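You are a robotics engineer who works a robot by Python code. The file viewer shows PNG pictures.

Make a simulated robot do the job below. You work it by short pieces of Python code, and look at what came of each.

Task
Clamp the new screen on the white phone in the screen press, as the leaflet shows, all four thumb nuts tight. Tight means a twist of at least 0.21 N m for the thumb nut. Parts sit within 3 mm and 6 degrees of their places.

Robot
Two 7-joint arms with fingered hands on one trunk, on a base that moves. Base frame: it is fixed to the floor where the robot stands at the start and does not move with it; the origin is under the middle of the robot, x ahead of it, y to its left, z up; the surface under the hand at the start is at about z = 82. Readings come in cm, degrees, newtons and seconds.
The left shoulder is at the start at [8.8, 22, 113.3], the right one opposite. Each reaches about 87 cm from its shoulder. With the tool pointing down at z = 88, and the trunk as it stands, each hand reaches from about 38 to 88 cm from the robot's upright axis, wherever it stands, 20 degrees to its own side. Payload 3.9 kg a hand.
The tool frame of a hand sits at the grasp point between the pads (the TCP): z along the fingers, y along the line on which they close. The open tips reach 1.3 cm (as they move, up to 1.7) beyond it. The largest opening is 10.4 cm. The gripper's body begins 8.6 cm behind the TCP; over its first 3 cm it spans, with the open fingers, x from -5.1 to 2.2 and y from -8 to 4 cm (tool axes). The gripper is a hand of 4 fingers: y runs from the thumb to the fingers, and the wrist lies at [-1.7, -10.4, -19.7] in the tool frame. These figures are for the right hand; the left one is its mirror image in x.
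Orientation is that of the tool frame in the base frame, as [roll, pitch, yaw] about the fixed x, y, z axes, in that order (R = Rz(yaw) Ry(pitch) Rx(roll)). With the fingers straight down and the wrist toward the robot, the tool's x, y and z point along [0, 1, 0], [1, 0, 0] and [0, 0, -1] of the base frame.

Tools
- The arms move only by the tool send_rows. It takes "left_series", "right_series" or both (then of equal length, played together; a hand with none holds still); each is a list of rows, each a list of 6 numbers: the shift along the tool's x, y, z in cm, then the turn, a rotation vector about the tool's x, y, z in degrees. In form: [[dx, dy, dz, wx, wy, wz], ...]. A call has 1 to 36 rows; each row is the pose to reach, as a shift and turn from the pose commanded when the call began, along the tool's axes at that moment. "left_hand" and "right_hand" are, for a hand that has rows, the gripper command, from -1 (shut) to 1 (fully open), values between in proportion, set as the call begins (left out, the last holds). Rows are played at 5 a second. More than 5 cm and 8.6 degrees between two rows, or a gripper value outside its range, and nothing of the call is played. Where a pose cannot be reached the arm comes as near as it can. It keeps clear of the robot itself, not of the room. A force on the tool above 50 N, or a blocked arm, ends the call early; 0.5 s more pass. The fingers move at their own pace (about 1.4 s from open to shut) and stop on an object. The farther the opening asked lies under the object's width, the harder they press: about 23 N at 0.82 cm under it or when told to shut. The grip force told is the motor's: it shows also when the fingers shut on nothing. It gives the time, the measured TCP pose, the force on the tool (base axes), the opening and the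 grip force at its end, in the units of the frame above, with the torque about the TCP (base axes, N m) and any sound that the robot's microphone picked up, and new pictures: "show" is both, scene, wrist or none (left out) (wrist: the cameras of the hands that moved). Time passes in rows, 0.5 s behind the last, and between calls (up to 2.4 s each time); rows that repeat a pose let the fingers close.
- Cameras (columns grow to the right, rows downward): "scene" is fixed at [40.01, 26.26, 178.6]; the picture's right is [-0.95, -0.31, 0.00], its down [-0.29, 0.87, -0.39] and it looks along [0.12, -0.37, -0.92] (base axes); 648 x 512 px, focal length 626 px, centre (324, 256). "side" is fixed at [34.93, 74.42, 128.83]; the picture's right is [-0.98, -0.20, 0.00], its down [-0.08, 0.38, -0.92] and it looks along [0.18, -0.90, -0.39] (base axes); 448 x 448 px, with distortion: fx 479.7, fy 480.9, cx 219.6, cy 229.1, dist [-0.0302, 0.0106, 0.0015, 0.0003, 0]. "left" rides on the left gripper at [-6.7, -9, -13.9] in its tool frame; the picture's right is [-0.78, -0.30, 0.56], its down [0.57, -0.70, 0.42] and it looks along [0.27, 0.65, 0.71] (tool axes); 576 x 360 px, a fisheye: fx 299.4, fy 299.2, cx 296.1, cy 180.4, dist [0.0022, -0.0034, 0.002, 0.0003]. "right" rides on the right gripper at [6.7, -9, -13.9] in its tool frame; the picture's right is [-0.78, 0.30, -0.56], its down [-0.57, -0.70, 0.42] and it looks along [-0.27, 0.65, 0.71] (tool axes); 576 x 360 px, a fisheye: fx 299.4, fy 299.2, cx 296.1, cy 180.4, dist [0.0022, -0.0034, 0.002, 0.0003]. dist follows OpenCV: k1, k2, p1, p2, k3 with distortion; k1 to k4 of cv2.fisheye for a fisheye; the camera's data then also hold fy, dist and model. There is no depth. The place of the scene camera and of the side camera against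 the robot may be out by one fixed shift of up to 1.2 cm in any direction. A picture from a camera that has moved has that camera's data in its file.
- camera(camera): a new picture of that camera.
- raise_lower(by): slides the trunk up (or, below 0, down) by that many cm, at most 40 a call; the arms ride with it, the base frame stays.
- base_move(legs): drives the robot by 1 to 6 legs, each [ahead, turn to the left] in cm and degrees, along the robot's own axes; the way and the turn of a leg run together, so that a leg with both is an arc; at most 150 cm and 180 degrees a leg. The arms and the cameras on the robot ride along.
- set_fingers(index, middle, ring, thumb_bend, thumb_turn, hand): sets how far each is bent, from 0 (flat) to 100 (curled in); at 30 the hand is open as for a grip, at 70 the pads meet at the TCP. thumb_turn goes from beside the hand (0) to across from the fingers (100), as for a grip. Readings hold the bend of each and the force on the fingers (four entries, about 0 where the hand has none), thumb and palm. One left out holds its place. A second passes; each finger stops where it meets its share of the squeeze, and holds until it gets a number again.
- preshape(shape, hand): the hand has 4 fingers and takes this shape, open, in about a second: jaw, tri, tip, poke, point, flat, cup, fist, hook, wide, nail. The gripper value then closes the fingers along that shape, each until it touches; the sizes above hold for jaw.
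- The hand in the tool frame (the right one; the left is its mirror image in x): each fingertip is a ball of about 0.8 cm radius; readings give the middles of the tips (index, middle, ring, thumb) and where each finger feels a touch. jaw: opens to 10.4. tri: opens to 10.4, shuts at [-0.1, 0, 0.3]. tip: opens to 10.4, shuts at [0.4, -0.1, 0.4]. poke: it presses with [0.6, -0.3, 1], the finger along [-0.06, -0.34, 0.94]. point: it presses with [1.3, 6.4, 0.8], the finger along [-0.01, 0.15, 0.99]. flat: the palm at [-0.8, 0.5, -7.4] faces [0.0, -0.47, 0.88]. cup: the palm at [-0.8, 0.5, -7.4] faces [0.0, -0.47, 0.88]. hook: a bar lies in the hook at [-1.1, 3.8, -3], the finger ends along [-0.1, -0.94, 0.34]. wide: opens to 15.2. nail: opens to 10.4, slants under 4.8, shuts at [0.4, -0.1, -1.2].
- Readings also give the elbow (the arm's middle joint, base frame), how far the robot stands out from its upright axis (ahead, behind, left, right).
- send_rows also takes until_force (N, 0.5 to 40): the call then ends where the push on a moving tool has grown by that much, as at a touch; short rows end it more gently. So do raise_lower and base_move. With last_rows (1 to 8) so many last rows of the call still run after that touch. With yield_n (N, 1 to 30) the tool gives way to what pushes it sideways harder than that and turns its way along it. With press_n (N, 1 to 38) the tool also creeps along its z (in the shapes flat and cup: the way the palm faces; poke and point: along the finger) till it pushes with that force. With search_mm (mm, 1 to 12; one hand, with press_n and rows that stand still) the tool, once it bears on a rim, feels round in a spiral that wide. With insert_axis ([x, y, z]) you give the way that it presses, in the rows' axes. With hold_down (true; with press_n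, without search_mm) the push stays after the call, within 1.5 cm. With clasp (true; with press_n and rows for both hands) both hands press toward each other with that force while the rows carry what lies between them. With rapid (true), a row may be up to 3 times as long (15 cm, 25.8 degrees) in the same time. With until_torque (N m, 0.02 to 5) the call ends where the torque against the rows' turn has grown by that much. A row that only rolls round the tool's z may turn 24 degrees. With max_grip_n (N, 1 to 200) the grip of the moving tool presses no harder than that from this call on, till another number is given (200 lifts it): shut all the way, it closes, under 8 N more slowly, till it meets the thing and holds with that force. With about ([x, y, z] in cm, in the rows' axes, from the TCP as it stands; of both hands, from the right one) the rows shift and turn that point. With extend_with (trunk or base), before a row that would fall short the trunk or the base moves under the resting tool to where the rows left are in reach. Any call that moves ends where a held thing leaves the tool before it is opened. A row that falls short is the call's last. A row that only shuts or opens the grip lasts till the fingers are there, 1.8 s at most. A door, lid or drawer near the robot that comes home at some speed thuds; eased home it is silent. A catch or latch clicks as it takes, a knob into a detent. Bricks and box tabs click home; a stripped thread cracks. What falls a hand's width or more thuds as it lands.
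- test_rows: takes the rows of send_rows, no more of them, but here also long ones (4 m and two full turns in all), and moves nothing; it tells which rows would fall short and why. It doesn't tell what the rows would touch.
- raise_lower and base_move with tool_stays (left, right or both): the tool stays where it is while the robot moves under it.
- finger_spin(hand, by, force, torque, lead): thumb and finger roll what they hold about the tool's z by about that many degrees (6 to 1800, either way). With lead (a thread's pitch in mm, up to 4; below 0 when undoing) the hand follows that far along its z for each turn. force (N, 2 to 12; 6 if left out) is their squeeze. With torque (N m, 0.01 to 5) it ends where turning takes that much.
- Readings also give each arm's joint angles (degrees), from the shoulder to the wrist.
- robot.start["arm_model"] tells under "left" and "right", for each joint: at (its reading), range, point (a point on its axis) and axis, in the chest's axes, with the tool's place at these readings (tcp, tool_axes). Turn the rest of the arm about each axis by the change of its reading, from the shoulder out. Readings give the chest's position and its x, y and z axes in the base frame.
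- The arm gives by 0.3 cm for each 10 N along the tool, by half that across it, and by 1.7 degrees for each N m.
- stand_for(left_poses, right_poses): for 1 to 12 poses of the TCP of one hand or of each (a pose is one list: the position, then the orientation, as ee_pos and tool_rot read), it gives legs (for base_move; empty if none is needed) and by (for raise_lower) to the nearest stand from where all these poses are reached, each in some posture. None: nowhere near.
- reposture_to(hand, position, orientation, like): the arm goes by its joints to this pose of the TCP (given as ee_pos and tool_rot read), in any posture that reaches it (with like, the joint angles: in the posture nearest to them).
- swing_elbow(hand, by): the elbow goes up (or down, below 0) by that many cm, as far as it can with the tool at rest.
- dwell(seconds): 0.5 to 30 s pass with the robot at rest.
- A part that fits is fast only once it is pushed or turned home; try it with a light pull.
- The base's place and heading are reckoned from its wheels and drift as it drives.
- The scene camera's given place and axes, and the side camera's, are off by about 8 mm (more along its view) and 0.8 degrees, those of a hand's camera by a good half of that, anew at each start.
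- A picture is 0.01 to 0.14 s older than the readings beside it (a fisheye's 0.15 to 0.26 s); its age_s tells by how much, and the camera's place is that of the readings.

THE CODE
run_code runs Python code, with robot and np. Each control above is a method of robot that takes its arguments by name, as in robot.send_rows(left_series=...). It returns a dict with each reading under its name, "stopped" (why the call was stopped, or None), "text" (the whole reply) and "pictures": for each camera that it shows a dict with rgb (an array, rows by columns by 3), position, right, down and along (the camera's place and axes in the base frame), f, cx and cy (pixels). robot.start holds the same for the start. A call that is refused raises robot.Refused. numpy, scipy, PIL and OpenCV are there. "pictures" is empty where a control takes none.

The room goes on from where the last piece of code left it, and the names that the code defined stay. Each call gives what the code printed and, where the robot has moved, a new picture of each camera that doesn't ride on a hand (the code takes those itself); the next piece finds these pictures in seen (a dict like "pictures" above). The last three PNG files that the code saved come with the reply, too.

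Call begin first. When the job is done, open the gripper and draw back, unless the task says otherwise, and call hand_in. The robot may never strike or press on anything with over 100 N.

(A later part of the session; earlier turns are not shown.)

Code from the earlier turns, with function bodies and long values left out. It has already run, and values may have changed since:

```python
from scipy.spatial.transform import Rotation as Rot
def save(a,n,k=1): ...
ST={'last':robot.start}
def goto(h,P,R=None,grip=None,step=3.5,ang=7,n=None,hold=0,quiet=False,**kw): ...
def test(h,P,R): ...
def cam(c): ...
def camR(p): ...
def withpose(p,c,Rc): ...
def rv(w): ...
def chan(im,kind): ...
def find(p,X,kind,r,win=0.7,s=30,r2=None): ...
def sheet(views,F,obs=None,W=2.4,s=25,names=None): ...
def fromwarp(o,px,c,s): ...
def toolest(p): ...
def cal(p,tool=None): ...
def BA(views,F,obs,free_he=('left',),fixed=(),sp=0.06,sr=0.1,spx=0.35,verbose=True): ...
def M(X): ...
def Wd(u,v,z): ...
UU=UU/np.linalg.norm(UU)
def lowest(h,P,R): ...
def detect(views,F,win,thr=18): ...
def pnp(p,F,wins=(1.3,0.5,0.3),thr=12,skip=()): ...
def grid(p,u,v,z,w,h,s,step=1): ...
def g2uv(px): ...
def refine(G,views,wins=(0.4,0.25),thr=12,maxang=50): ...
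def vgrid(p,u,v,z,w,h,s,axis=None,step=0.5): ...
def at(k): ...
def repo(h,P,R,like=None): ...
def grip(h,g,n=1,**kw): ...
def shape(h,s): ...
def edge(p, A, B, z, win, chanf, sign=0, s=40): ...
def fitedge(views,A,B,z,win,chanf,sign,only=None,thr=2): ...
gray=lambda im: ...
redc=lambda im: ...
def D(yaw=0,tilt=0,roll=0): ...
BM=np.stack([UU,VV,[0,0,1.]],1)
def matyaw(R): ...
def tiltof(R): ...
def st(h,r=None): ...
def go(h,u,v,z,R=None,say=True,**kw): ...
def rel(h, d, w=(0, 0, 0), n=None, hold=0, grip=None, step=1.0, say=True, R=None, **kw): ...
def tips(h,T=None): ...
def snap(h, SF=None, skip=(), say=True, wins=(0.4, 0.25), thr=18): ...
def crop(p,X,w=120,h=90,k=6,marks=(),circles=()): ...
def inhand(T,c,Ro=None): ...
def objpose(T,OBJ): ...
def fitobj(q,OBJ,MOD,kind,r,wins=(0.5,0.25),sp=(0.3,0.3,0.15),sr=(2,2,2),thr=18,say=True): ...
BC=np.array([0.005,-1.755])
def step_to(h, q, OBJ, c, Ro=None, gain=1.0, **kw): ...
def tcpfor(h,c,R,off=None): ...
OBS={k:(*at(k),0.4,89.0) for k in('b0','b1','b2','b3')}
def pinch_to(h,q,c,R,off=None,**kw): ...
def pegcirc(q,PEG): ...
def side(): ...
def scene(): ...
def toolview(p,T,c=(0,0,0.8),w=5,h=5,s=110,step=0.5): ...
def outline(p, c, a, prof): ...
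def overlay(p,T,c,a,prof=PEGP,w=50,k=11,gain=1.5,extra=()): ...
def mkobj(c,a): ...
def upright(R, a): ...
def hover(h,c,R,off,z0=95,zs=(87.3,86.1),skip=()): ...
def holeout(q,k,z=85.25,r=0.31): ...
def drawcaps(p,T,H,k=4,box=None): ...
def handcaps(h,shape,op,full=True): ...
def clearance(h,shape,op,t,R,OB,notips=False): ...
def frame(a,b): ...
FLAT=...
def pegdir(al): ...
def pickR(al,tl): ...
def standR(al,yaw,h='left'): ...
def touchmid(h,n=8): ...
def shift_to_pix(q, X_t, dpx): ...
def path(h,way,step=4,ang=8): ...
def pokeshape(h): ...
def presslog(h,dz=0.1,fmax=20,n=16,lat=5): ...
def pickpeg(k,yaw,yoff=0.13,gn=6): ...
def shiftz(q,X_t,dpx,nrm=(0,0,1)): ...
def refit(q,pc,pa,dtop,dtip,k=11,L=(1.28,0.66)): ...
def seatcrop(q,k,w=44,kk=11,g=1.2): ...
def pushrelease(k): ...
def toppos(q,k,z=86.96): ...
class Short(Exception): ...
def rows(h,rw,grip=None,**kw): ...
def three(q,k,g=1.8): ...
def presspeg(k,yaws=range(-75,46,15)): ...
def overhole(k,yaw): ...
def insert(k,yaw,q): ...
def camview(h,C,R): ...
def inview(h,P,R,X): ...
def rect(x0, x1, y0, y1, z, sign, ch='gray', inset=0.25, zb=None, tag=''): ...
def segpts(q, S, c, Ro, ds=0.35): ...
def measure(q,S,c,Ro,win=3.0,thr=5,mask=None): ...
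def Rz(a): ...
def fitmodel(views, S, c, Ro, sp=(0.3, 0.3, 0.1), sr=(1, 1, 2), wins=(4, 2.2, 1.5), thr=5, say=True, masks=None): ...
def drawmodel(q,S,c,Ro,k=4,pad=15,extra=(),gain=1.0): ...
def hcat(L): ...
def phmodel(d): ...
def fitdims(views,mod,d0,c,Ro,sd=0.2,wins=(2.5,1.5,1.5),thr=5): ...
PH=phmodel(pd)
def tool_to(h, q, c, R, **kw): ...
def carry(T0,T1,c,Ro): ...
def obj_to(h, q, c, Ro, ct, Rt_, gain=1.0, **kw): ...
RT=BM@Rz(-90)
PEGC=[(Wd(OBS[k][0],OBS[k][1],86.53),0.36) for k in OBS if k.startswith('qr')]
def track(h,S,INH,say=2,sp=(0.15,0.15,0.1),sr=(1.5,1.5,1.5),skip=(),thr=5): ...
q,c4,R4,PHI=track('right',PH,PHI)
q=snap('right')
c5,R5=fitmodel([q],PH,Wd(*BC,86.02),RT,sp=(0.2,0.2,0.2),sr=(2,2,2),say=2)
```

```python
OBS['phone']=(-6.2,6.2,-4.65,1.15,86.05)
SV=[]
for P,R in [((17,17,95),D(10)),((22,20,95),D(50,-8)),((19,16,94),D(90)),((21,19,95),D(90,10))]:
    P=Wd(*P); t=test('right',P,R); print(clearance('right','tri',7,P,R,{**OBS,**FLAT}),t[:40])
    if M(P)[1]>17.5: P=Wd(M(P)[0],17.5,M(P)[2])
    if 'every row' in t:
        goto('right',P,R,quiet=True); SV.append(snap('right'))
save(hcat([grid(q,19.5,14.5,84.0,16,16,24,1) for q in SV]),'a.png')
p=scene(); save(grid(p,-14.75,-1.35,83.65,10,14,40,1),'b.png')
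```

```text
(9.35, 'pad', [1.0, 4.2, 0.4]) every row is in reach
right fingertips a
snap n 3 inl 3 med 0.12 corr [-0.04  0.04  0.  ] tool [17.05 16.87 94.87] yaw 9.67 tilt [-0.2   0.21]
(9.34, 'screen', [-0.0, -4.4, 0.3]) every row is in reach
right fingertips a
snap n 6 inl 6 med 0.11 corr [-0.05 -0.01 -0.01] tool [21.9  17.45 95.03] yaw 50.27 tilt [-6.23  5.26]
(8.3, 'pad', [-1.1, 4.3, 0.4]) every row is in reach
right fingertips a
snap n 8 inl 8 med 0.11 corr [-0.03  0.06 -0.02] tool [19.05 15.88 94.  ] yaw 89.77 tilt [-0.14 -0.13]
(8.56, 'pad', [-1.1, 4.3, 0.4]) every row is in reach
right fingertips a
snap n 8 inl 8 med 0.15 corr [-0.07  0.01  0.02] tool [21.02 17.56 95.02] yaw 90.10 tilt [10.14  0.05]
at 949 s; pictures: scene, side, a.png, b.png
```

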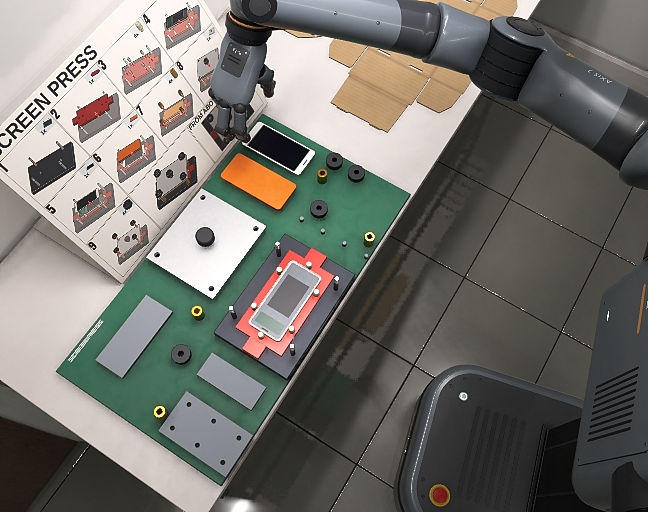

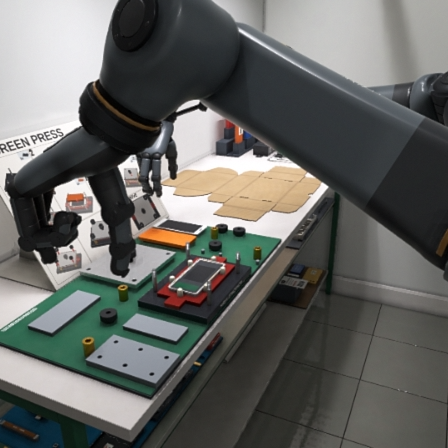

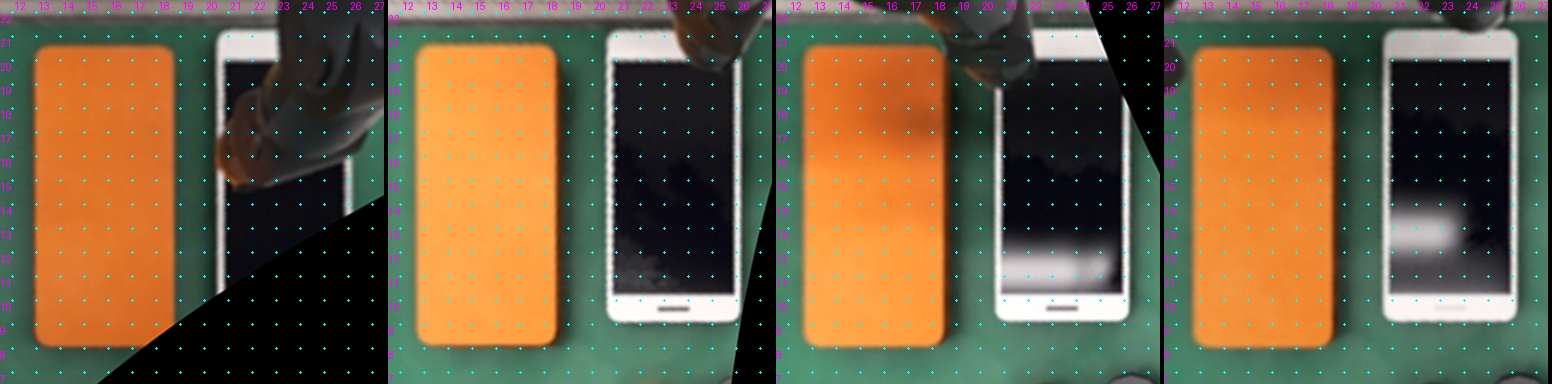

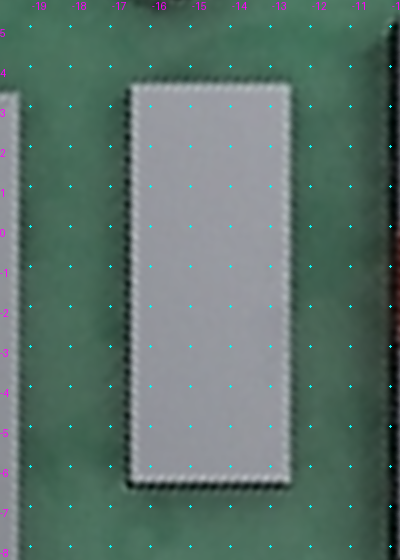

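```python
def scmodel(d): return rect(-d[0],d[0],-d[1],d[1],0,1,'red',0.8,tag='o')+rect(-d[2],d[2],d[3],d[4],0,-1,'red',0.3,tag='k')
def pdmodel(d): return rect(-d[0],d[0],-d[1],d[1],0,1,'red',0.9,tag='o')
sc,sR,sd_=fitdims(SV,scmodel,[2.83,6.14,2.55,-4.88,4.88],Wd(23.33,15.17,83.87),BM.copy(),thr=10)
dc,dR,dd_=fitdims(SV,pdmodel,[2.85,6.15],Wd(15.75,14.27,84.42),BM.copy(),thr=10)
SCM=scmodel(sd_); PDM=pdmodel(dd_)
save(hcat([drawmodel(q,SCM,sc,sR,3) for q in SV[1:]]),'a.png'); save(hcat([drawmodel(q,PDM,dc,dR,3) for q in SV]),'b.png')
```

```text
c [23.38 15.23 83.88] rot [-0.06 -0.   -0.02] dims [ 2.82  6.1   2.53 -4.96  4.84]
    o1:-0.09(5) o2:0.09(27) o3:0.21(6) k5:-0.20(6) k6:-0.22(22) k7:-0.06(6)
    o0:0.04(11) o1:0.00(6) o2:0.11(30) o3:-0.19(24) k4:-0.06(12) k5:-0.13(9) k6:0.16(26) k7:-0.10(26)
    o0:-0.12(11) o1:0.42(6) o2:-0.06(25) o3:-0.01(20) k4:0.07(12) k5:0.37(7) k6:-0.04(23) k7:0.11(19)
    o0:0.08(11) o1:-0.05(11) o2:-0.07(30) o3:0.08(30) k4:0.03(12) k5:0.01(12) k6:-0.18(26) k7:0.07(26)
c [15.77 14.24 84.43] rot [-0.03  0.1   0.06] dims [2.86 6.15]
    o0:0.26(8) o1:-0.10(11) o2:-0.06(30) o3:-0.08(28)
    o0:-0.10(11) o1:-0.04(11) o2:0.26(30) o3:-0.13(30)
    o0:-0.08(11) o1:0.19(11) o2:0.04(30) o3:0.06(30)
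    o0:0.04(11) o1:-0.07(11) o2:-0.13(30) o3:0.21(30)
at 949 s; pictures: a.png, b.png
```

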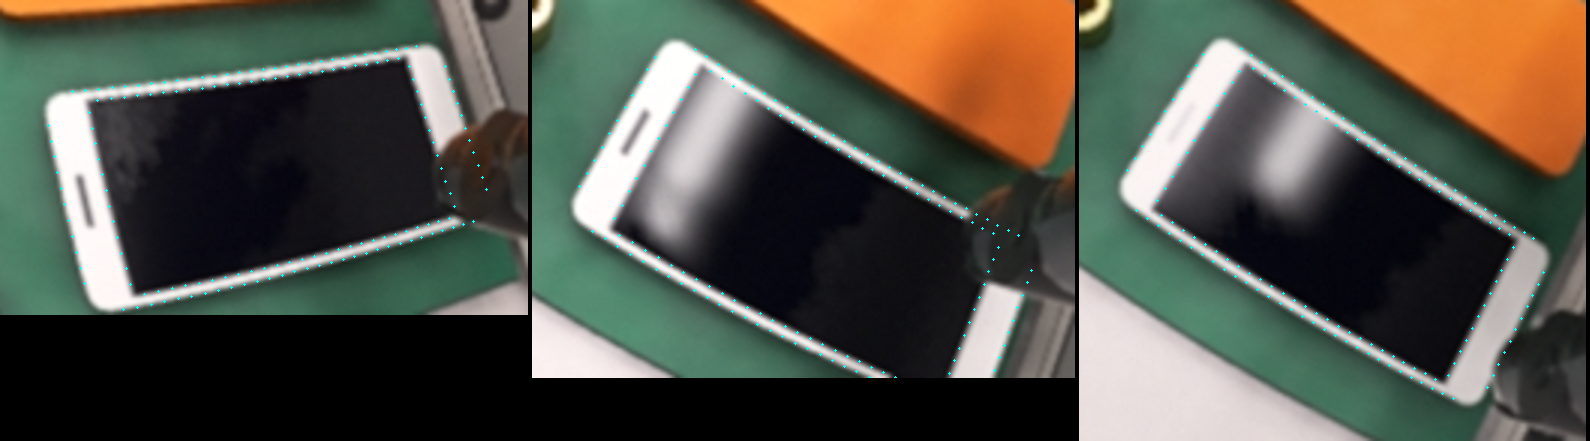

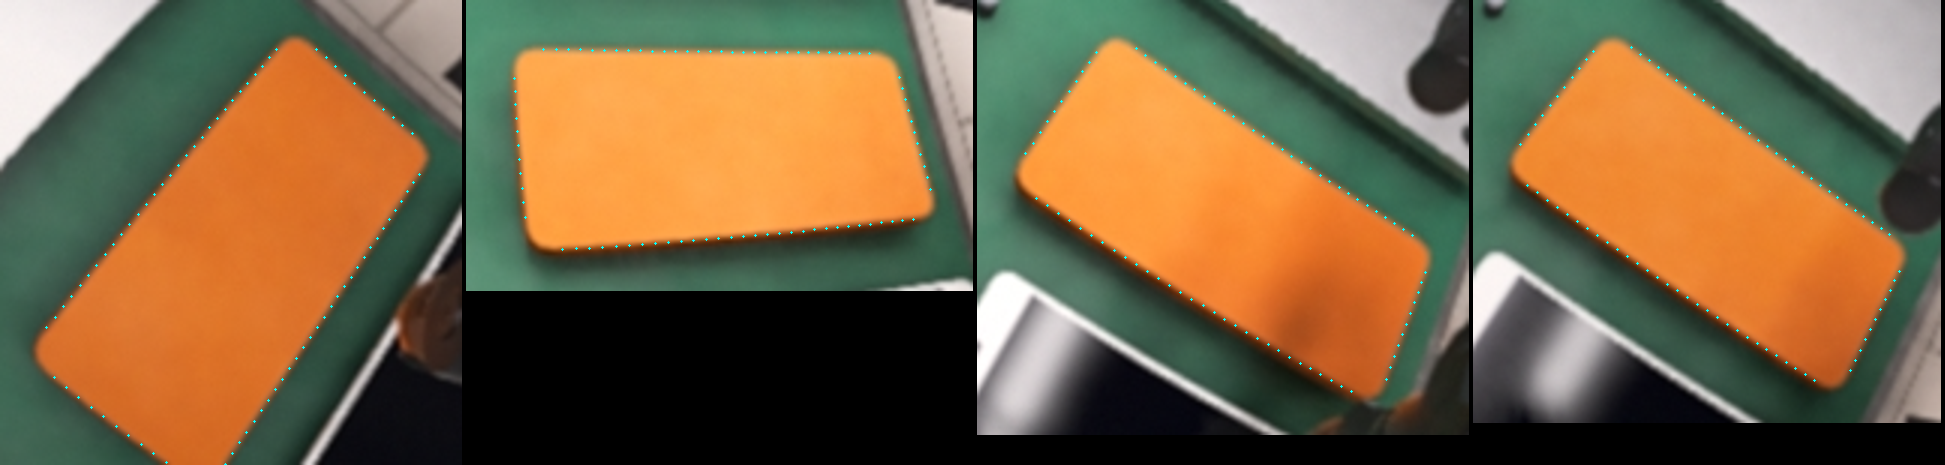

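```python
go('right',15.72,14.24,90,D(90),grip=0.18)
go('right',15.72,14.24,86.3,D(90),step=1.5)
q=snap('right'); print(tips('right',q['T']),ST['last']['right_opening'])
c2,R2=fitmodel([q],PDM,dc,dR,sp=(0.3,0.3,0.03),sr=(0.2,0.2,1),say=2,thr=10)
r=tool_to('right',q,(15.72,14.24,84.62),D(90),step=0.1,until_force=2.5)
q=snap('right'); print(tips('right',q['T']))
save(drawmodel(q,PDM,dc,dR,4,pad=40,gain=1.3),'b.png')
```

```text
right uvz [15.68 14.28 89.95] yaw 90.1 tilt [0.2 0. ] F [ 0.31 -0.85  0.6 ] T [ 0.02  0.03 -0.06] open 6.11 grip 0.1 [0.0, 0.0, 0.1, 0.0, 0.0, 0.0] stop None
right uvz [15.62 14.29 86.28] yaw 90.1 tilt [-0.6 -0. ] F [ 0.46 -0.2  -0.1 ] T [-0.01 -0.02  0.01] open 6.11 grip 0.0 [0.0, 0.2, 0.1, 0.0, 0.0, 0.0] stop None
snap n 6 inl 5 med 0.11 corr [-0.17  0.03  0.03] tool [15.61 14.18 86.31] yaw 90.10 tilt [-0.51  0.08]
[[11.78 13.15 85.97]
 [11.76 15.22 85.93]
 [16.28 17.14 91.66]
 [19.53 14.15 85.91]] 6.11
fit c [15.79 14.26 84.42] rot [-0.02  0.02 -0.06] sd [0.02 0.01 0.03 0.19 0.18 0.25] n [49] med [0.1]
    o0:0.04(11) o2:-0.10(24) o3:-0.11(14)
right uvz [15.85 14.34 84.69] yaw 90.1 tilt [-0.1 -0. ] F [ 0.17 -0.27  0.  ] T [-0.01 -0.   -0.03] open 6.11 grip 0.0 [0.0, 0.0, 0.1, 0.1, 0.1, 0.0] stop None
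snap n 5 inl 5 med 0.15 corr [-0.06 -0.08 -0.05] tool [15.71 14.25 84.53] yaw 90.09 tilt [-0.07 -0.03]
[[11.88 13.22 84.17]
 [11.87 15.29 84.12]
 [16.34 17.22 89.89]
 [19.63 14.22 84.17]]
at 956 s; pictures: scene, side, b.png
```

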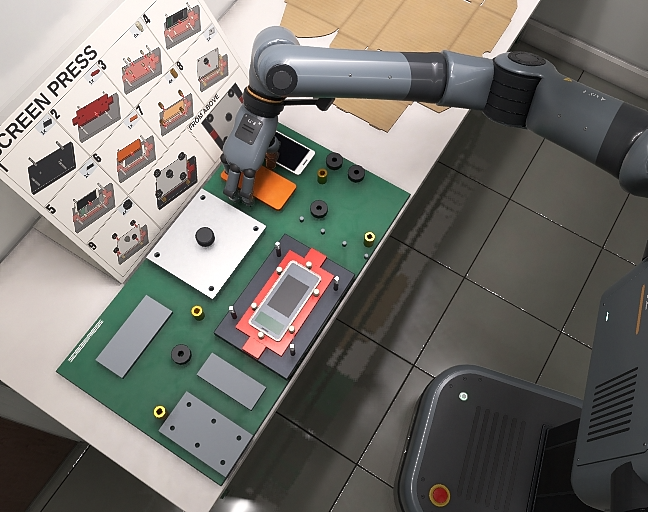

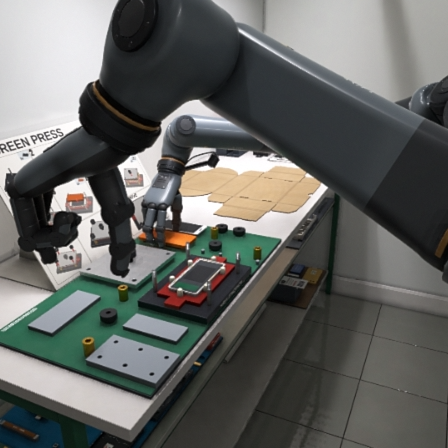

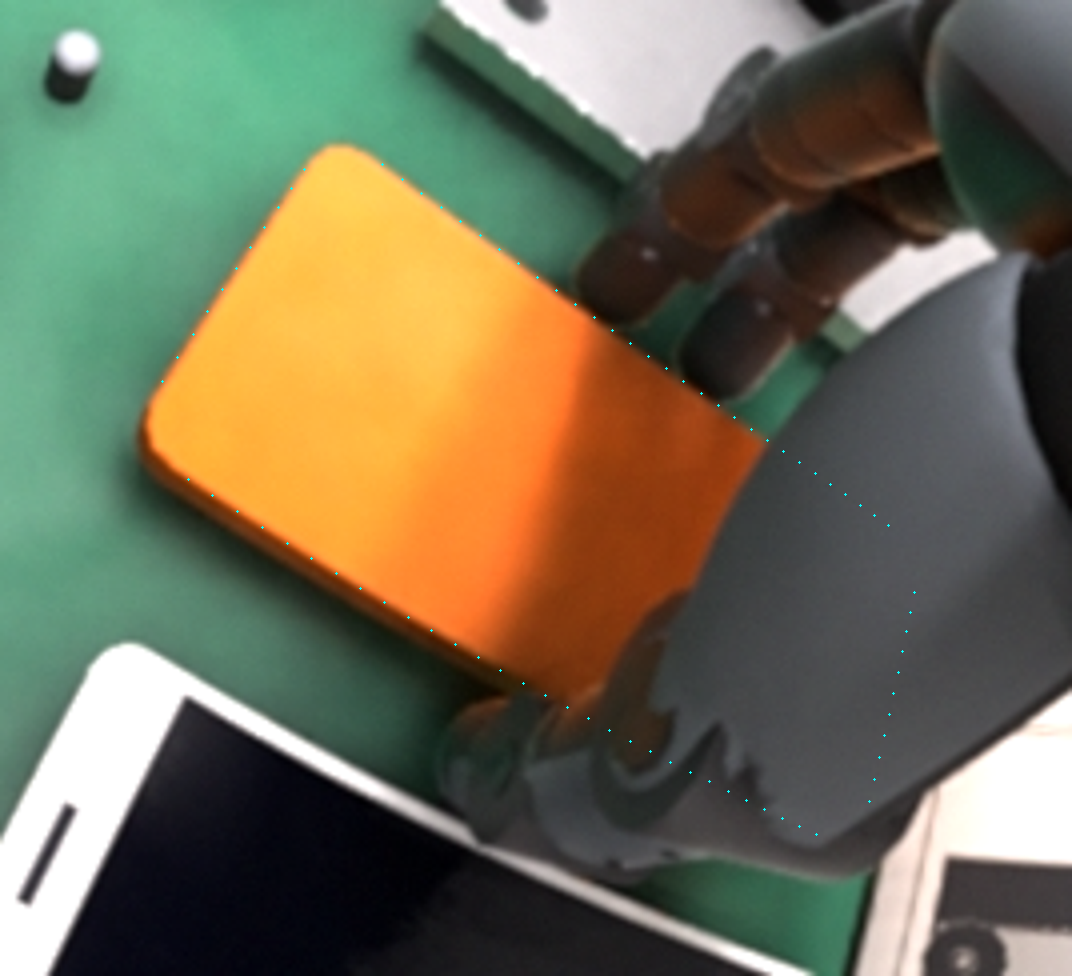

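```python
grip('right',-1,5,max_grip_n=6); st('right'); print(ST['last']['right_fingertips'])
rel('right',(-0.8,0,0.03),step=0.15,until_force=4)
grip('right',0.18,3); st('right')
rel('right',(0,0,3),step=0.5)
q=snap('right')
dc2,dR2=fitmodel([q],PDM,dc-0.8*UU,dR,sp=(0.3,0.3,0.03),sr=(0.5,0.5,2),say=2,thr=10)
save(drawmodel(q,PDM,dc2,dR2,3,pad=60,gain=1.3),'b.png')
```

```text
right uvz [15.85 14.34 84.7 ] yaw 90.1 tilt [-0.1 -0. ] F [-0.05 -0.06 -0.19] T [ 0.01  0.   -0.01] open 5.23 grip 6.1 [2.4, 3.3, 0.0, 0.1, 5.7, 0.1] stop None
[[0.95, 3.44, 0.44], [-1.01, 3.34, 0.39], [-2.99, -0.75, -6.07], [-0.04, -3.55, 0.21]]
right uvz [14.96 14.24 84.57] yaw 90.1 tilt [-0.1 -0. ] F [-0.21  0.46  0.  ] T [ 0.02 -0.01  0.  ] open 5.2 grip 6.1 [2.3, 3.2, 0.1, 0.0, 5.6, 0.1] stop None
right uvz [14.97 14.24 84.59] yaw 90.1 tilt [-0.1 -0. ] F [-0.03  0.09  0.25] T [ 0.   -0.01  0.  ] open 6.15 grip 0.1 [0.0, 0.0, 0.0, 0.0, 0.0, 0.0] stop None
right uvz [14.93 14.38 87.6 ] yaw 90.1 tilt [-0.1  0.1] F [ 0.02 -0.1   0.2 ] T [-0.01 -0.   -0.02] open 6.15 grip 0.0 [0.0, 0.1, 0.1, 0.0, 0.1, 0.1] stop None
snap n 6 inl 6 med 0.18 corr [-0.1  -0.05  0.03] tool [14.92 14.23 87.61] yaw 90.07 tilt [-0.09 -0.03]
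fit c [15.07 14.21 84.43] rot [ 0.04 -0.13  0.07] sd [0.02 0.02 0.03 0.44 0.35 0.31] n [52] med [0.07]
    o0:-0.01(11) o2:-0.05(26) o3:-0.08(15)
at 962 s; pictures: scene, side, b.png
```

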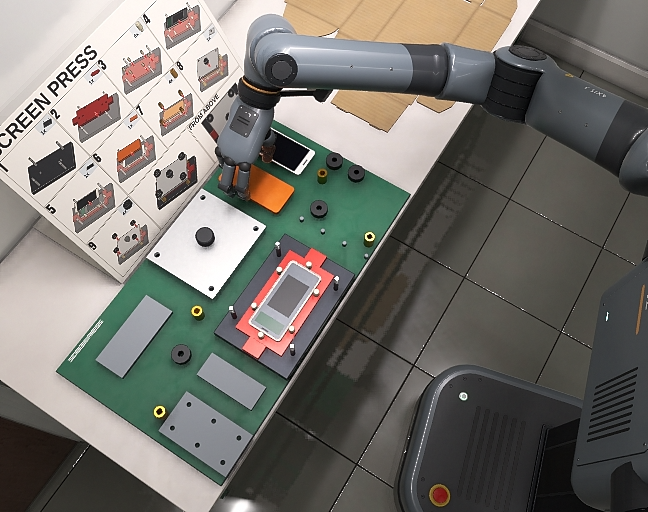

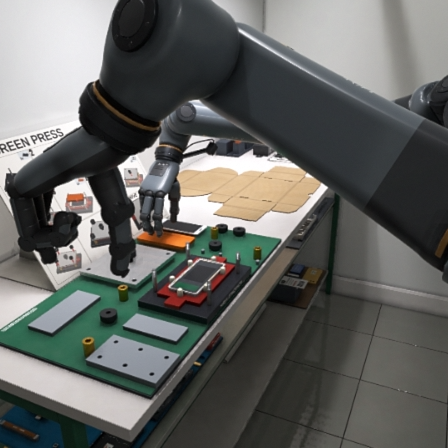

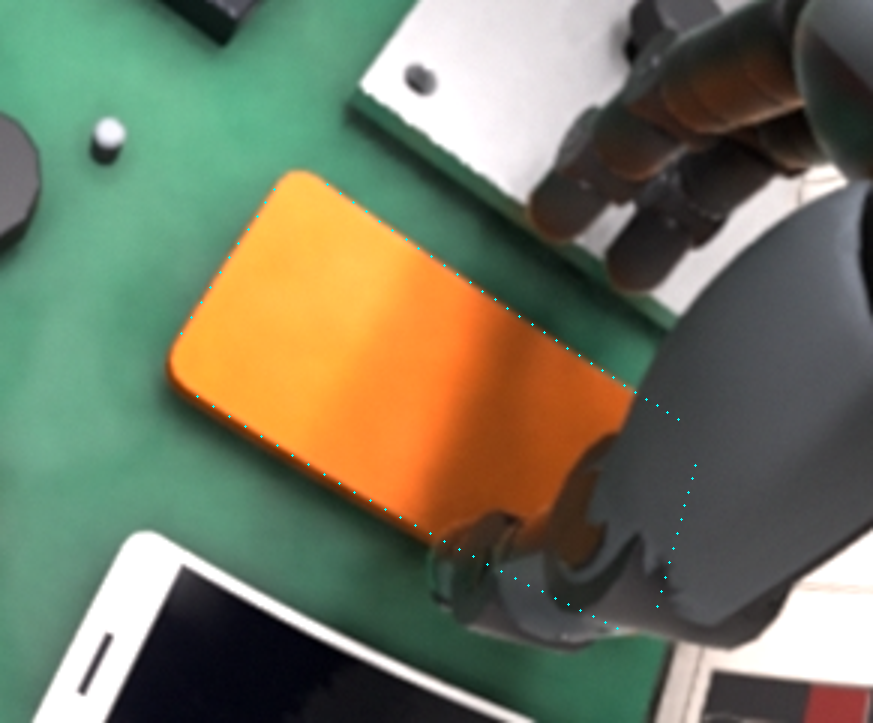

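```python
dc,dR=dc2,dR2; FLAT['pad']=(12.2,17.95,8.1,20.4,84.45)
RS=D(90,-1.3)
go('right',23.35,15.2,87.5,RS,step=2)
q=snap('right')
tool_to('right',q,(23.35,15.2,85.6),RS,step=0.7)
q=snap('right'); print(tips('right',q['T']),ST['last']['right_opening'])
c2,R2=fitmodel([q],SCM,sc,sR,sp=(0.3,0.3,0.03),sr=(0.2,0.2,1),say=2,thr=10)
r=tool_to('right',q,(23.35,15.2,84.17),RS,step=0.08,until_force=2.2)
q=snap('right'); print(tips('right',q['T']))
c2,R2=fitmodel([q],SCM,sc,sR,sp=(0.3,0.3,0.1),sr=(0.2,0.2,1),say=2,thr=10)
save(drawmodel(q,SCM,sc,sR,4,pad=40,gain=1.3),'b.png')
```

```text
right uvz [23.28 15.01 87.59] yaw 89.5 tilt [-1.    0.31] F [-0.61 -0.04  0.2 ] T [0.01 0.02 0.01] open 6.16 grip 0.0 [0.0, 0.1, 0.1, 0.1, 0.0, 0.0] stop None
snap n 5 inl 4 med 0.20 corr [-0.02 -0.01  0.06] tool [23.35 15.04 87.65] yaw 89.54 tilt [-0.89  0.23]
right uvz [23.42 15.21 85.55] yaw 90.1 tilt [-1.2 -0.1] F [ 0.39 -0.32  0.3 ] T [-0.02  0.01 -0.05] open 6.16 grip 0.0 [0.0, 0.0, 0.0, 0.0, 0.0, 0.0] stop None
snap n 5 inl 4 med 0.19 corr [-0.06  0.02  0.02] tool [23.37 15.2  85.6 ] yaw 90.06 tilt [-1.22 -0.08]
[[19.53 14.16 85.23]
 [19.63 16.38 85.3 ]
 [24.19 18.16 90.93]
 [27.39 15.22 85.24]] 6.16
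fit c [23.39 15.24 83.88] rot [-0.06 -0.01  0.03] sd [0.02 0.01 0.03 0.19 0.17 0.2 ] n [99] med [0.1]
    o0:-0.12(11) o2:-0.09(24) o3:0.03(16) k4:0.15(12) k6:0.06(22) k7:0.00(14)
right uvz [23.37 15.24 84.23] yaw 90.1 tilt [-1.3 -0.1] F [ 0.14 -0.58  0.5 ] T [-0.01  0.08 -0.02] open 6.17 grip 0.0 [0.1, 1.2, 0.0, 0.0, 0.0, 0.0] stop stopped in row 18 (right hand): the force on the tool changed by as much as was asked; the commanded pose now lies on the row's line, as far along as the tool got
snap n 5 inl 5 med 0.20 corr [-0.01 -0.06  0.02] tool [23.39 15.11 84.18] yaw 90.07 tilt [-1.23 -0.1 ]
[[19.55 14.07 83.8 ]
 [19.62 16.25 83.91]
 [24.21 18.07 89.51]
 [27.41 15.13 83.81]]
fit c [23.36 15.24 83.86] rot [-0.06  0.    0.07] sd [0.03 0.01 0.04 0.19 0.19 0.21] n [96] med [0.1]
    o0:-0.15(11) o2:-0.05(22) o3:-0.06(16) k4:0.14(12) k6:0.08(20) k7:0.04(15)
at 971 s; pictures: scene, side, b.png
```

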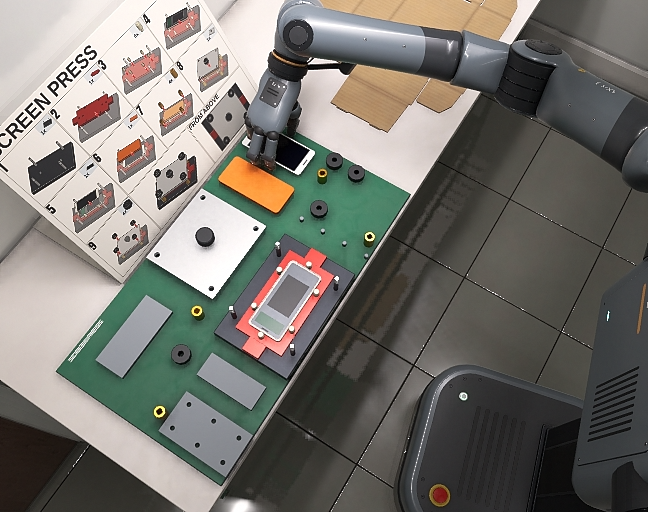

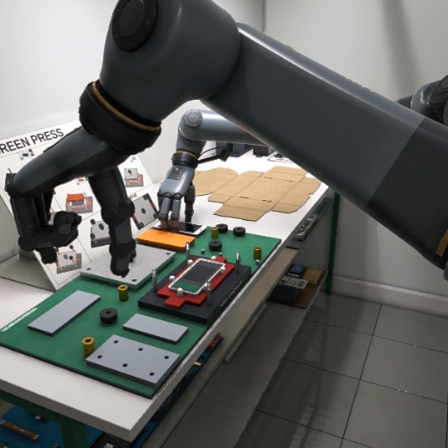

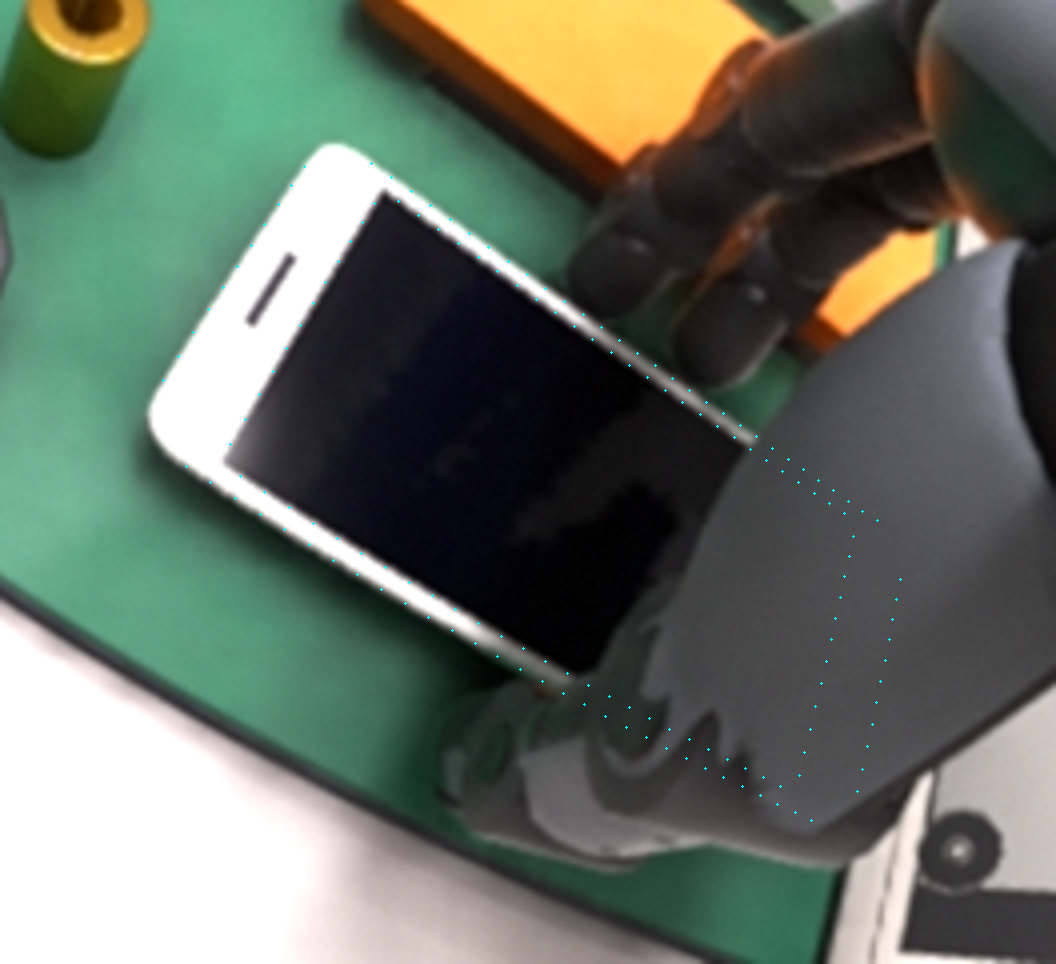

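```python
grip('right',-1,6,max_grip_n=6); st('right'); print(ST['last']['right_fingertips'])
q0=snap('right'); print(tips('right',q0['T']))
c2,R2=fitmodel([q0],SCM,sc,sR,sp=(0.3,0.3,0.05),sr=(1,1,2),say=2,thr=10)
SCI=(q0['T'][1].T@(c2-q0['T'][0]),q0['T'][1].T@R2); print(SCI[0])
rel('right',(0,0,1.2),step=0.2,hold=2); print(ST['last']['right_fingertips'])
q,c4,R4,SCI=track('right',SCM,SCI,thr=10)
save(drawmodel(q,SCM,c4,R4,4,pad=40,gain=1.3),'b.png')
```

```text
right uvz [23.35 15.26 84.21] yaw 90.1 tilt [-1.2 -0.1] F [-0.02 -0.01  0.08] T [-0.01  0.01  0.02] open 5.14 grip 6.1 [2.9, 2.8, 0.0, 0.1, 5.6, 0.1] stop None
[[1.04, 3.29, 0.39], [-1.1, 3.34, 0.37], [-2.99, -0.48, -6.24], [-0.05, -3.45, 0.3]]
snap n 5 inl 4 med 0.15 corr [ 0.01 -0.05  0.01] tool [23.36 15.13 84.15] yaw 90.09 tilt [-1.21 -0.1 ]
[[20.07 14.08 83.83]
 [20.01 16.22 83.85]
 [23.99 18.16 90.51]
 [26.81 15.18 83.78]]
fit c [23.4  15.24 83.88] rot [-0.23  0.63  0.04] sd [0.03 0.01 0.05 0.53 0.4  0.33] n [91] med [0.14]
    o0:-0.15(11) o2:-0.07(22) o3:-0.02(14) k4:0.16(12) k6:0.15(19) k7:0.06(13)
[-0.11 -0.04  0.27]
right uvz [23.24 15.27 85.32] yaw 90.1 tilt [-1.2 -0.1] F [ 0.02 -0.23 -0.06] T [0.01 0.   0.01] open 5.14 grip 6.3 [2.9, 2.9, 0.0, 0.1, 5.5, 0.0] stop None
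[[1.04, 3.29, 0.39], [-1.1, 3.34, 0.37], [-3.02, -0.5, -6.37], [-0.05, -3.45, 0.3]]
snap n 5 inl 5 med 0.19 corr [-0.02 -0.03  0.04] tool [23.29 15.21 85.27] yaw 90.08 tilt [-1.21 -0.1 ]
fit c [23.32 15.33 84.98] rot [-0.24  0.87  0.09] sd [0.05 0.01 0.08 0.57 0.61 0.35] n [91] med [0.13]
    o0:-0.13(11) o2:-0.07(22) o3:-0.12(14) k4:0.13(12) k6:0.14(19) k7:0.08(13)
   in hand [-0.12 -0.04  0.3 ]
at 975 s; pictures: scene, side, b.png
```

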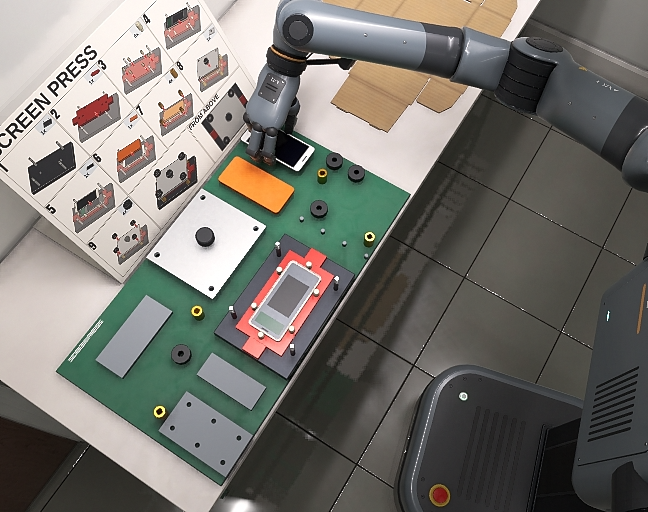

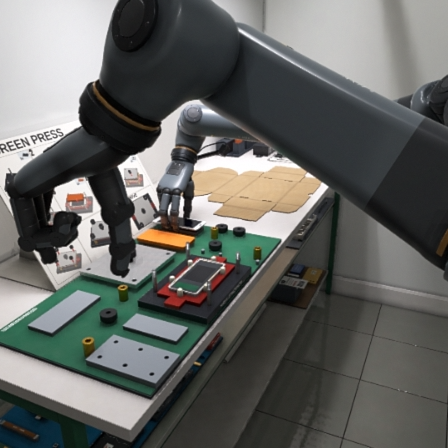

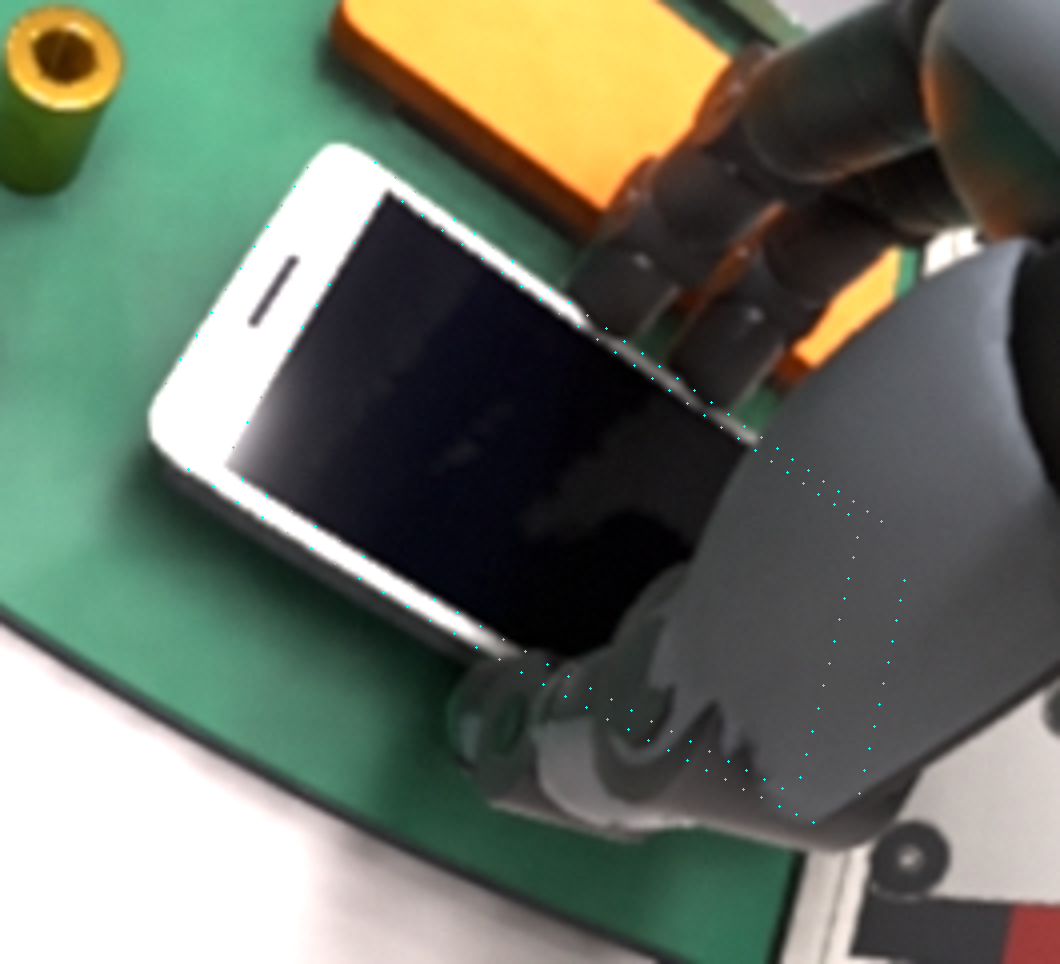

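```python
go('right',23.3,15.0,91.6,RS,step=1.2)
R0=D(0,-1.3)
print(test('right',Wd(-0.1,-1.7,91.6),R0)[:40])
go('right',-0.1,-1.7,91.6,R0,step=2,ang=5)
q,c4,R4,SCI=track('right',SCM,SCI,thr=10)
tool_to('right',q,(-0.1,-1.71,87.6),R0,step=0.8)
q,c4,R4,SCI=track('right',SCM,SCI,thr=10)
save(drawmodel(q,SCM,c4,R4,4,pad=40,gain=1.3,extra=PEGC),'b.png')
```

```text
right uvz [23.4  15.01 91.67] yaw 90.1 tilt [-1.2 -0.1] F [-0.12  0.49  0.7 ] T [0.   0.   0.01] open 5.14 grip 6.1 [2.7, 2.8, 0.0, 0.0, 5.5, 0.1] stop None
every row is in reach
right fingertips a
right uvz [-0.32 -1.67 91.75] yaw -0.1 tilt [-0.2  1.4] F [-0.24 -0.26 -0.7 ] T [ 0.01 -0.01 -0.01] open 5.1 grip 5.7 [2.6, 2.8, 0.1, 0.1, 5.5, 0.1] stop None
snap n 7 inl 7 med 0.11 corr [-0.    0.02 -0.03] tool [-0.18 -1.72 91.71] yaw -0.03 tilt [-0.17  1.38]
fit c [-0.05 -1.74 91.38] rot [ -0.25   1.12 -90.  ] sd [0.01 0.05 0.08 0.61 0.59 0.38] n [92] med [0.14]
    o0:-0.23(11) o2:-0.06(22) o3:-0.10(14) k4:0.15(12) k6:0.14(20) k7:0.07(13)
   in hand [-0.13 -0.03  0.33]
right uvz [-0.04 -1.61 87.64] yaw 0.1 tilt [-0.2  1.4] F [-1.07  0.15 -0.6 ] T [-0.05 -0.02 -0.03] open 5.1 grip 6.1 [2.7, 2.8, 0.1, 0.0, 5.5, 0.1] stop None
snap n 6 inl 5 med 0.24 corr [ 0.   -0.   -0.03] tool [-0.1  -1.72 87.6 ] yaw 0.03 tilt [-0.15  1.34]
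fit c [ 0.03 -1.73 87.23] rot [ -0.11   1.27 -89.98] sd [0.01 0.05 0.08 0.62 0.59 0.36] n [90] med [0.16]
    o0:-0.20(11) o2:-0.08(20) o3:-0.12(14) k4:0.18(12) k6:0.19(20) k7:0.08(13)
   in hand [-0.13 -0.02  0.36]
at 984 s; pictures: scene, side, b.png
```

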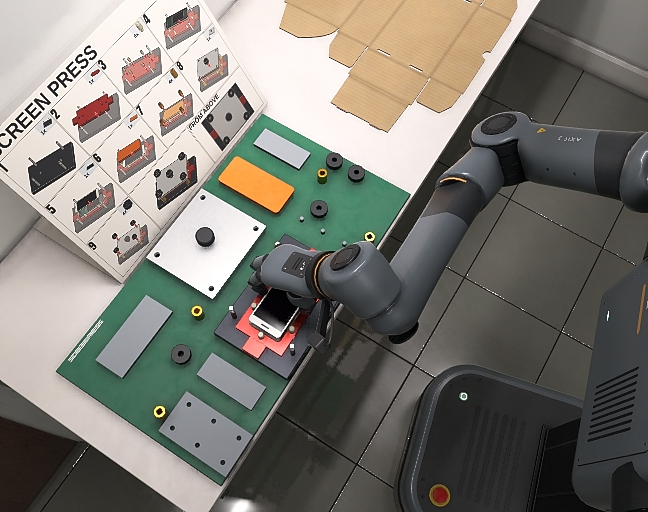

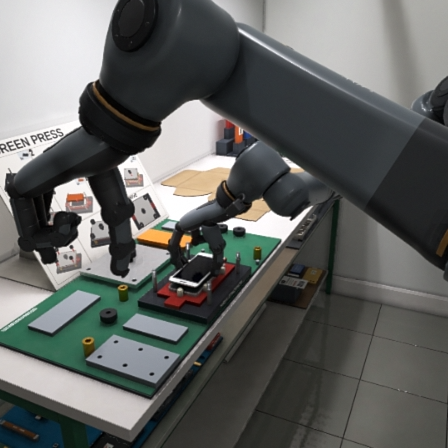

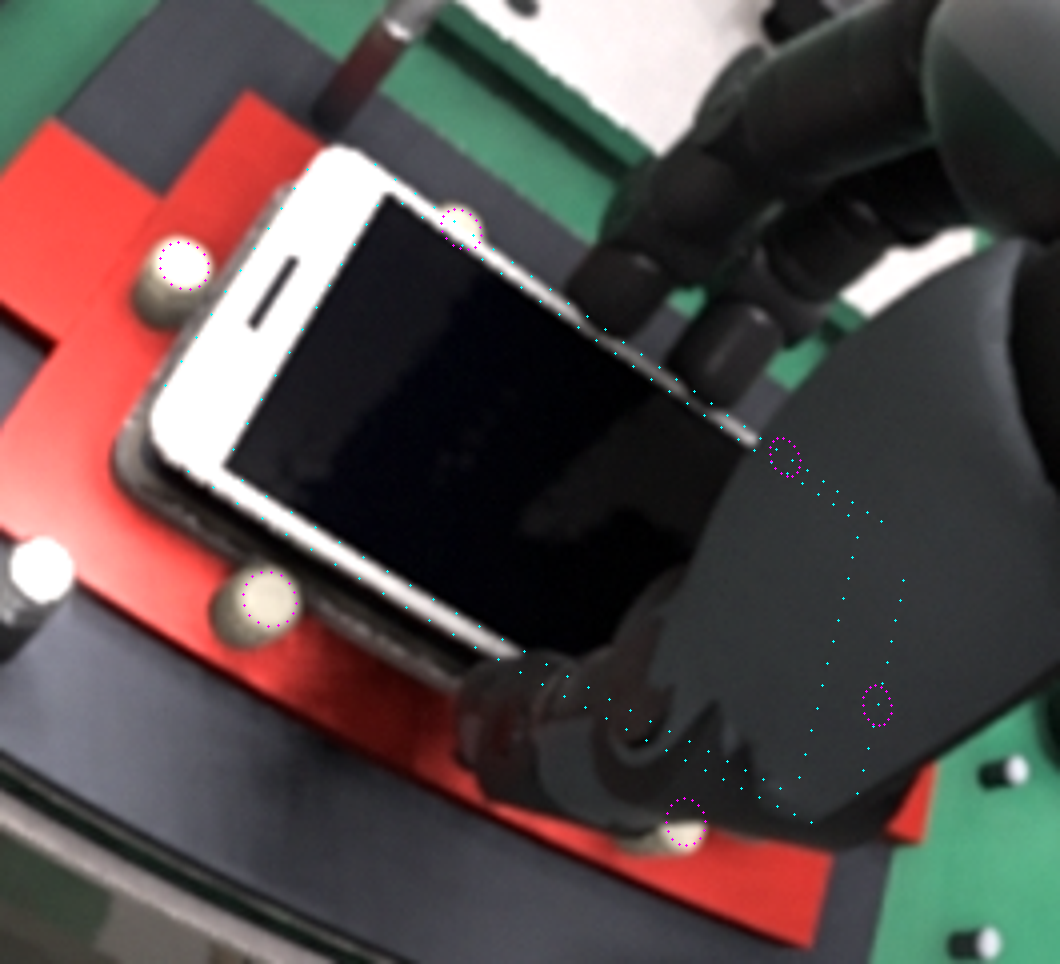

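```python
r=tool_to('right',q,(-0.11,-1.72,86.5),R0,step=0.05,until_force=3); print(ST['last']['right_fingertips'])
q,c4,R4,SCI2=track('right',SCM,SCI,thr=10)
save(drawmodel(q,SCM,c4,R4,4,pad=40,gain=1.3,extra=PEGC),'b.png')
```

```text
right uvz [-0.15 -1.66 86.67] yaw 0.1 tilt [-0.2  1.5] F [0.27 0.58 2.  ] T [ 0.05 -0.02  0.  ] open 5.07 grip 6.1 [3.1, 3.6, 0.1, 0.1, 5.3, 0.0] stop None
[[1.04, 3.29, 0.39], [-1.1, 3.34, 0.37], [-3.02, -0.5, -6.37], [0.04, -3.41, 0.25]]
snap n 6 inl 5 med 0.15 corr [ 0.03 -0.05 -0.04] tool [-0.09 -1.77 86.62] yaw 0.02 tilt [-0.15  1.46]
fit c [ 0.05 -1.74 86.22] rot [  0.37   1.55 -90.18] sd [0.01 0.05 0.08 0.64 0.62 0.38] n [89] med [0.25]
    o0:-0.26(11) o2:-0.13(19) o3:-0.33(14) k4:0.18(12) k6:0.19(20) k7:0.35(13)
   in hand [-0.14  0.01  0.4 ]
at 989 s; pictures: scene, side, b.png
```

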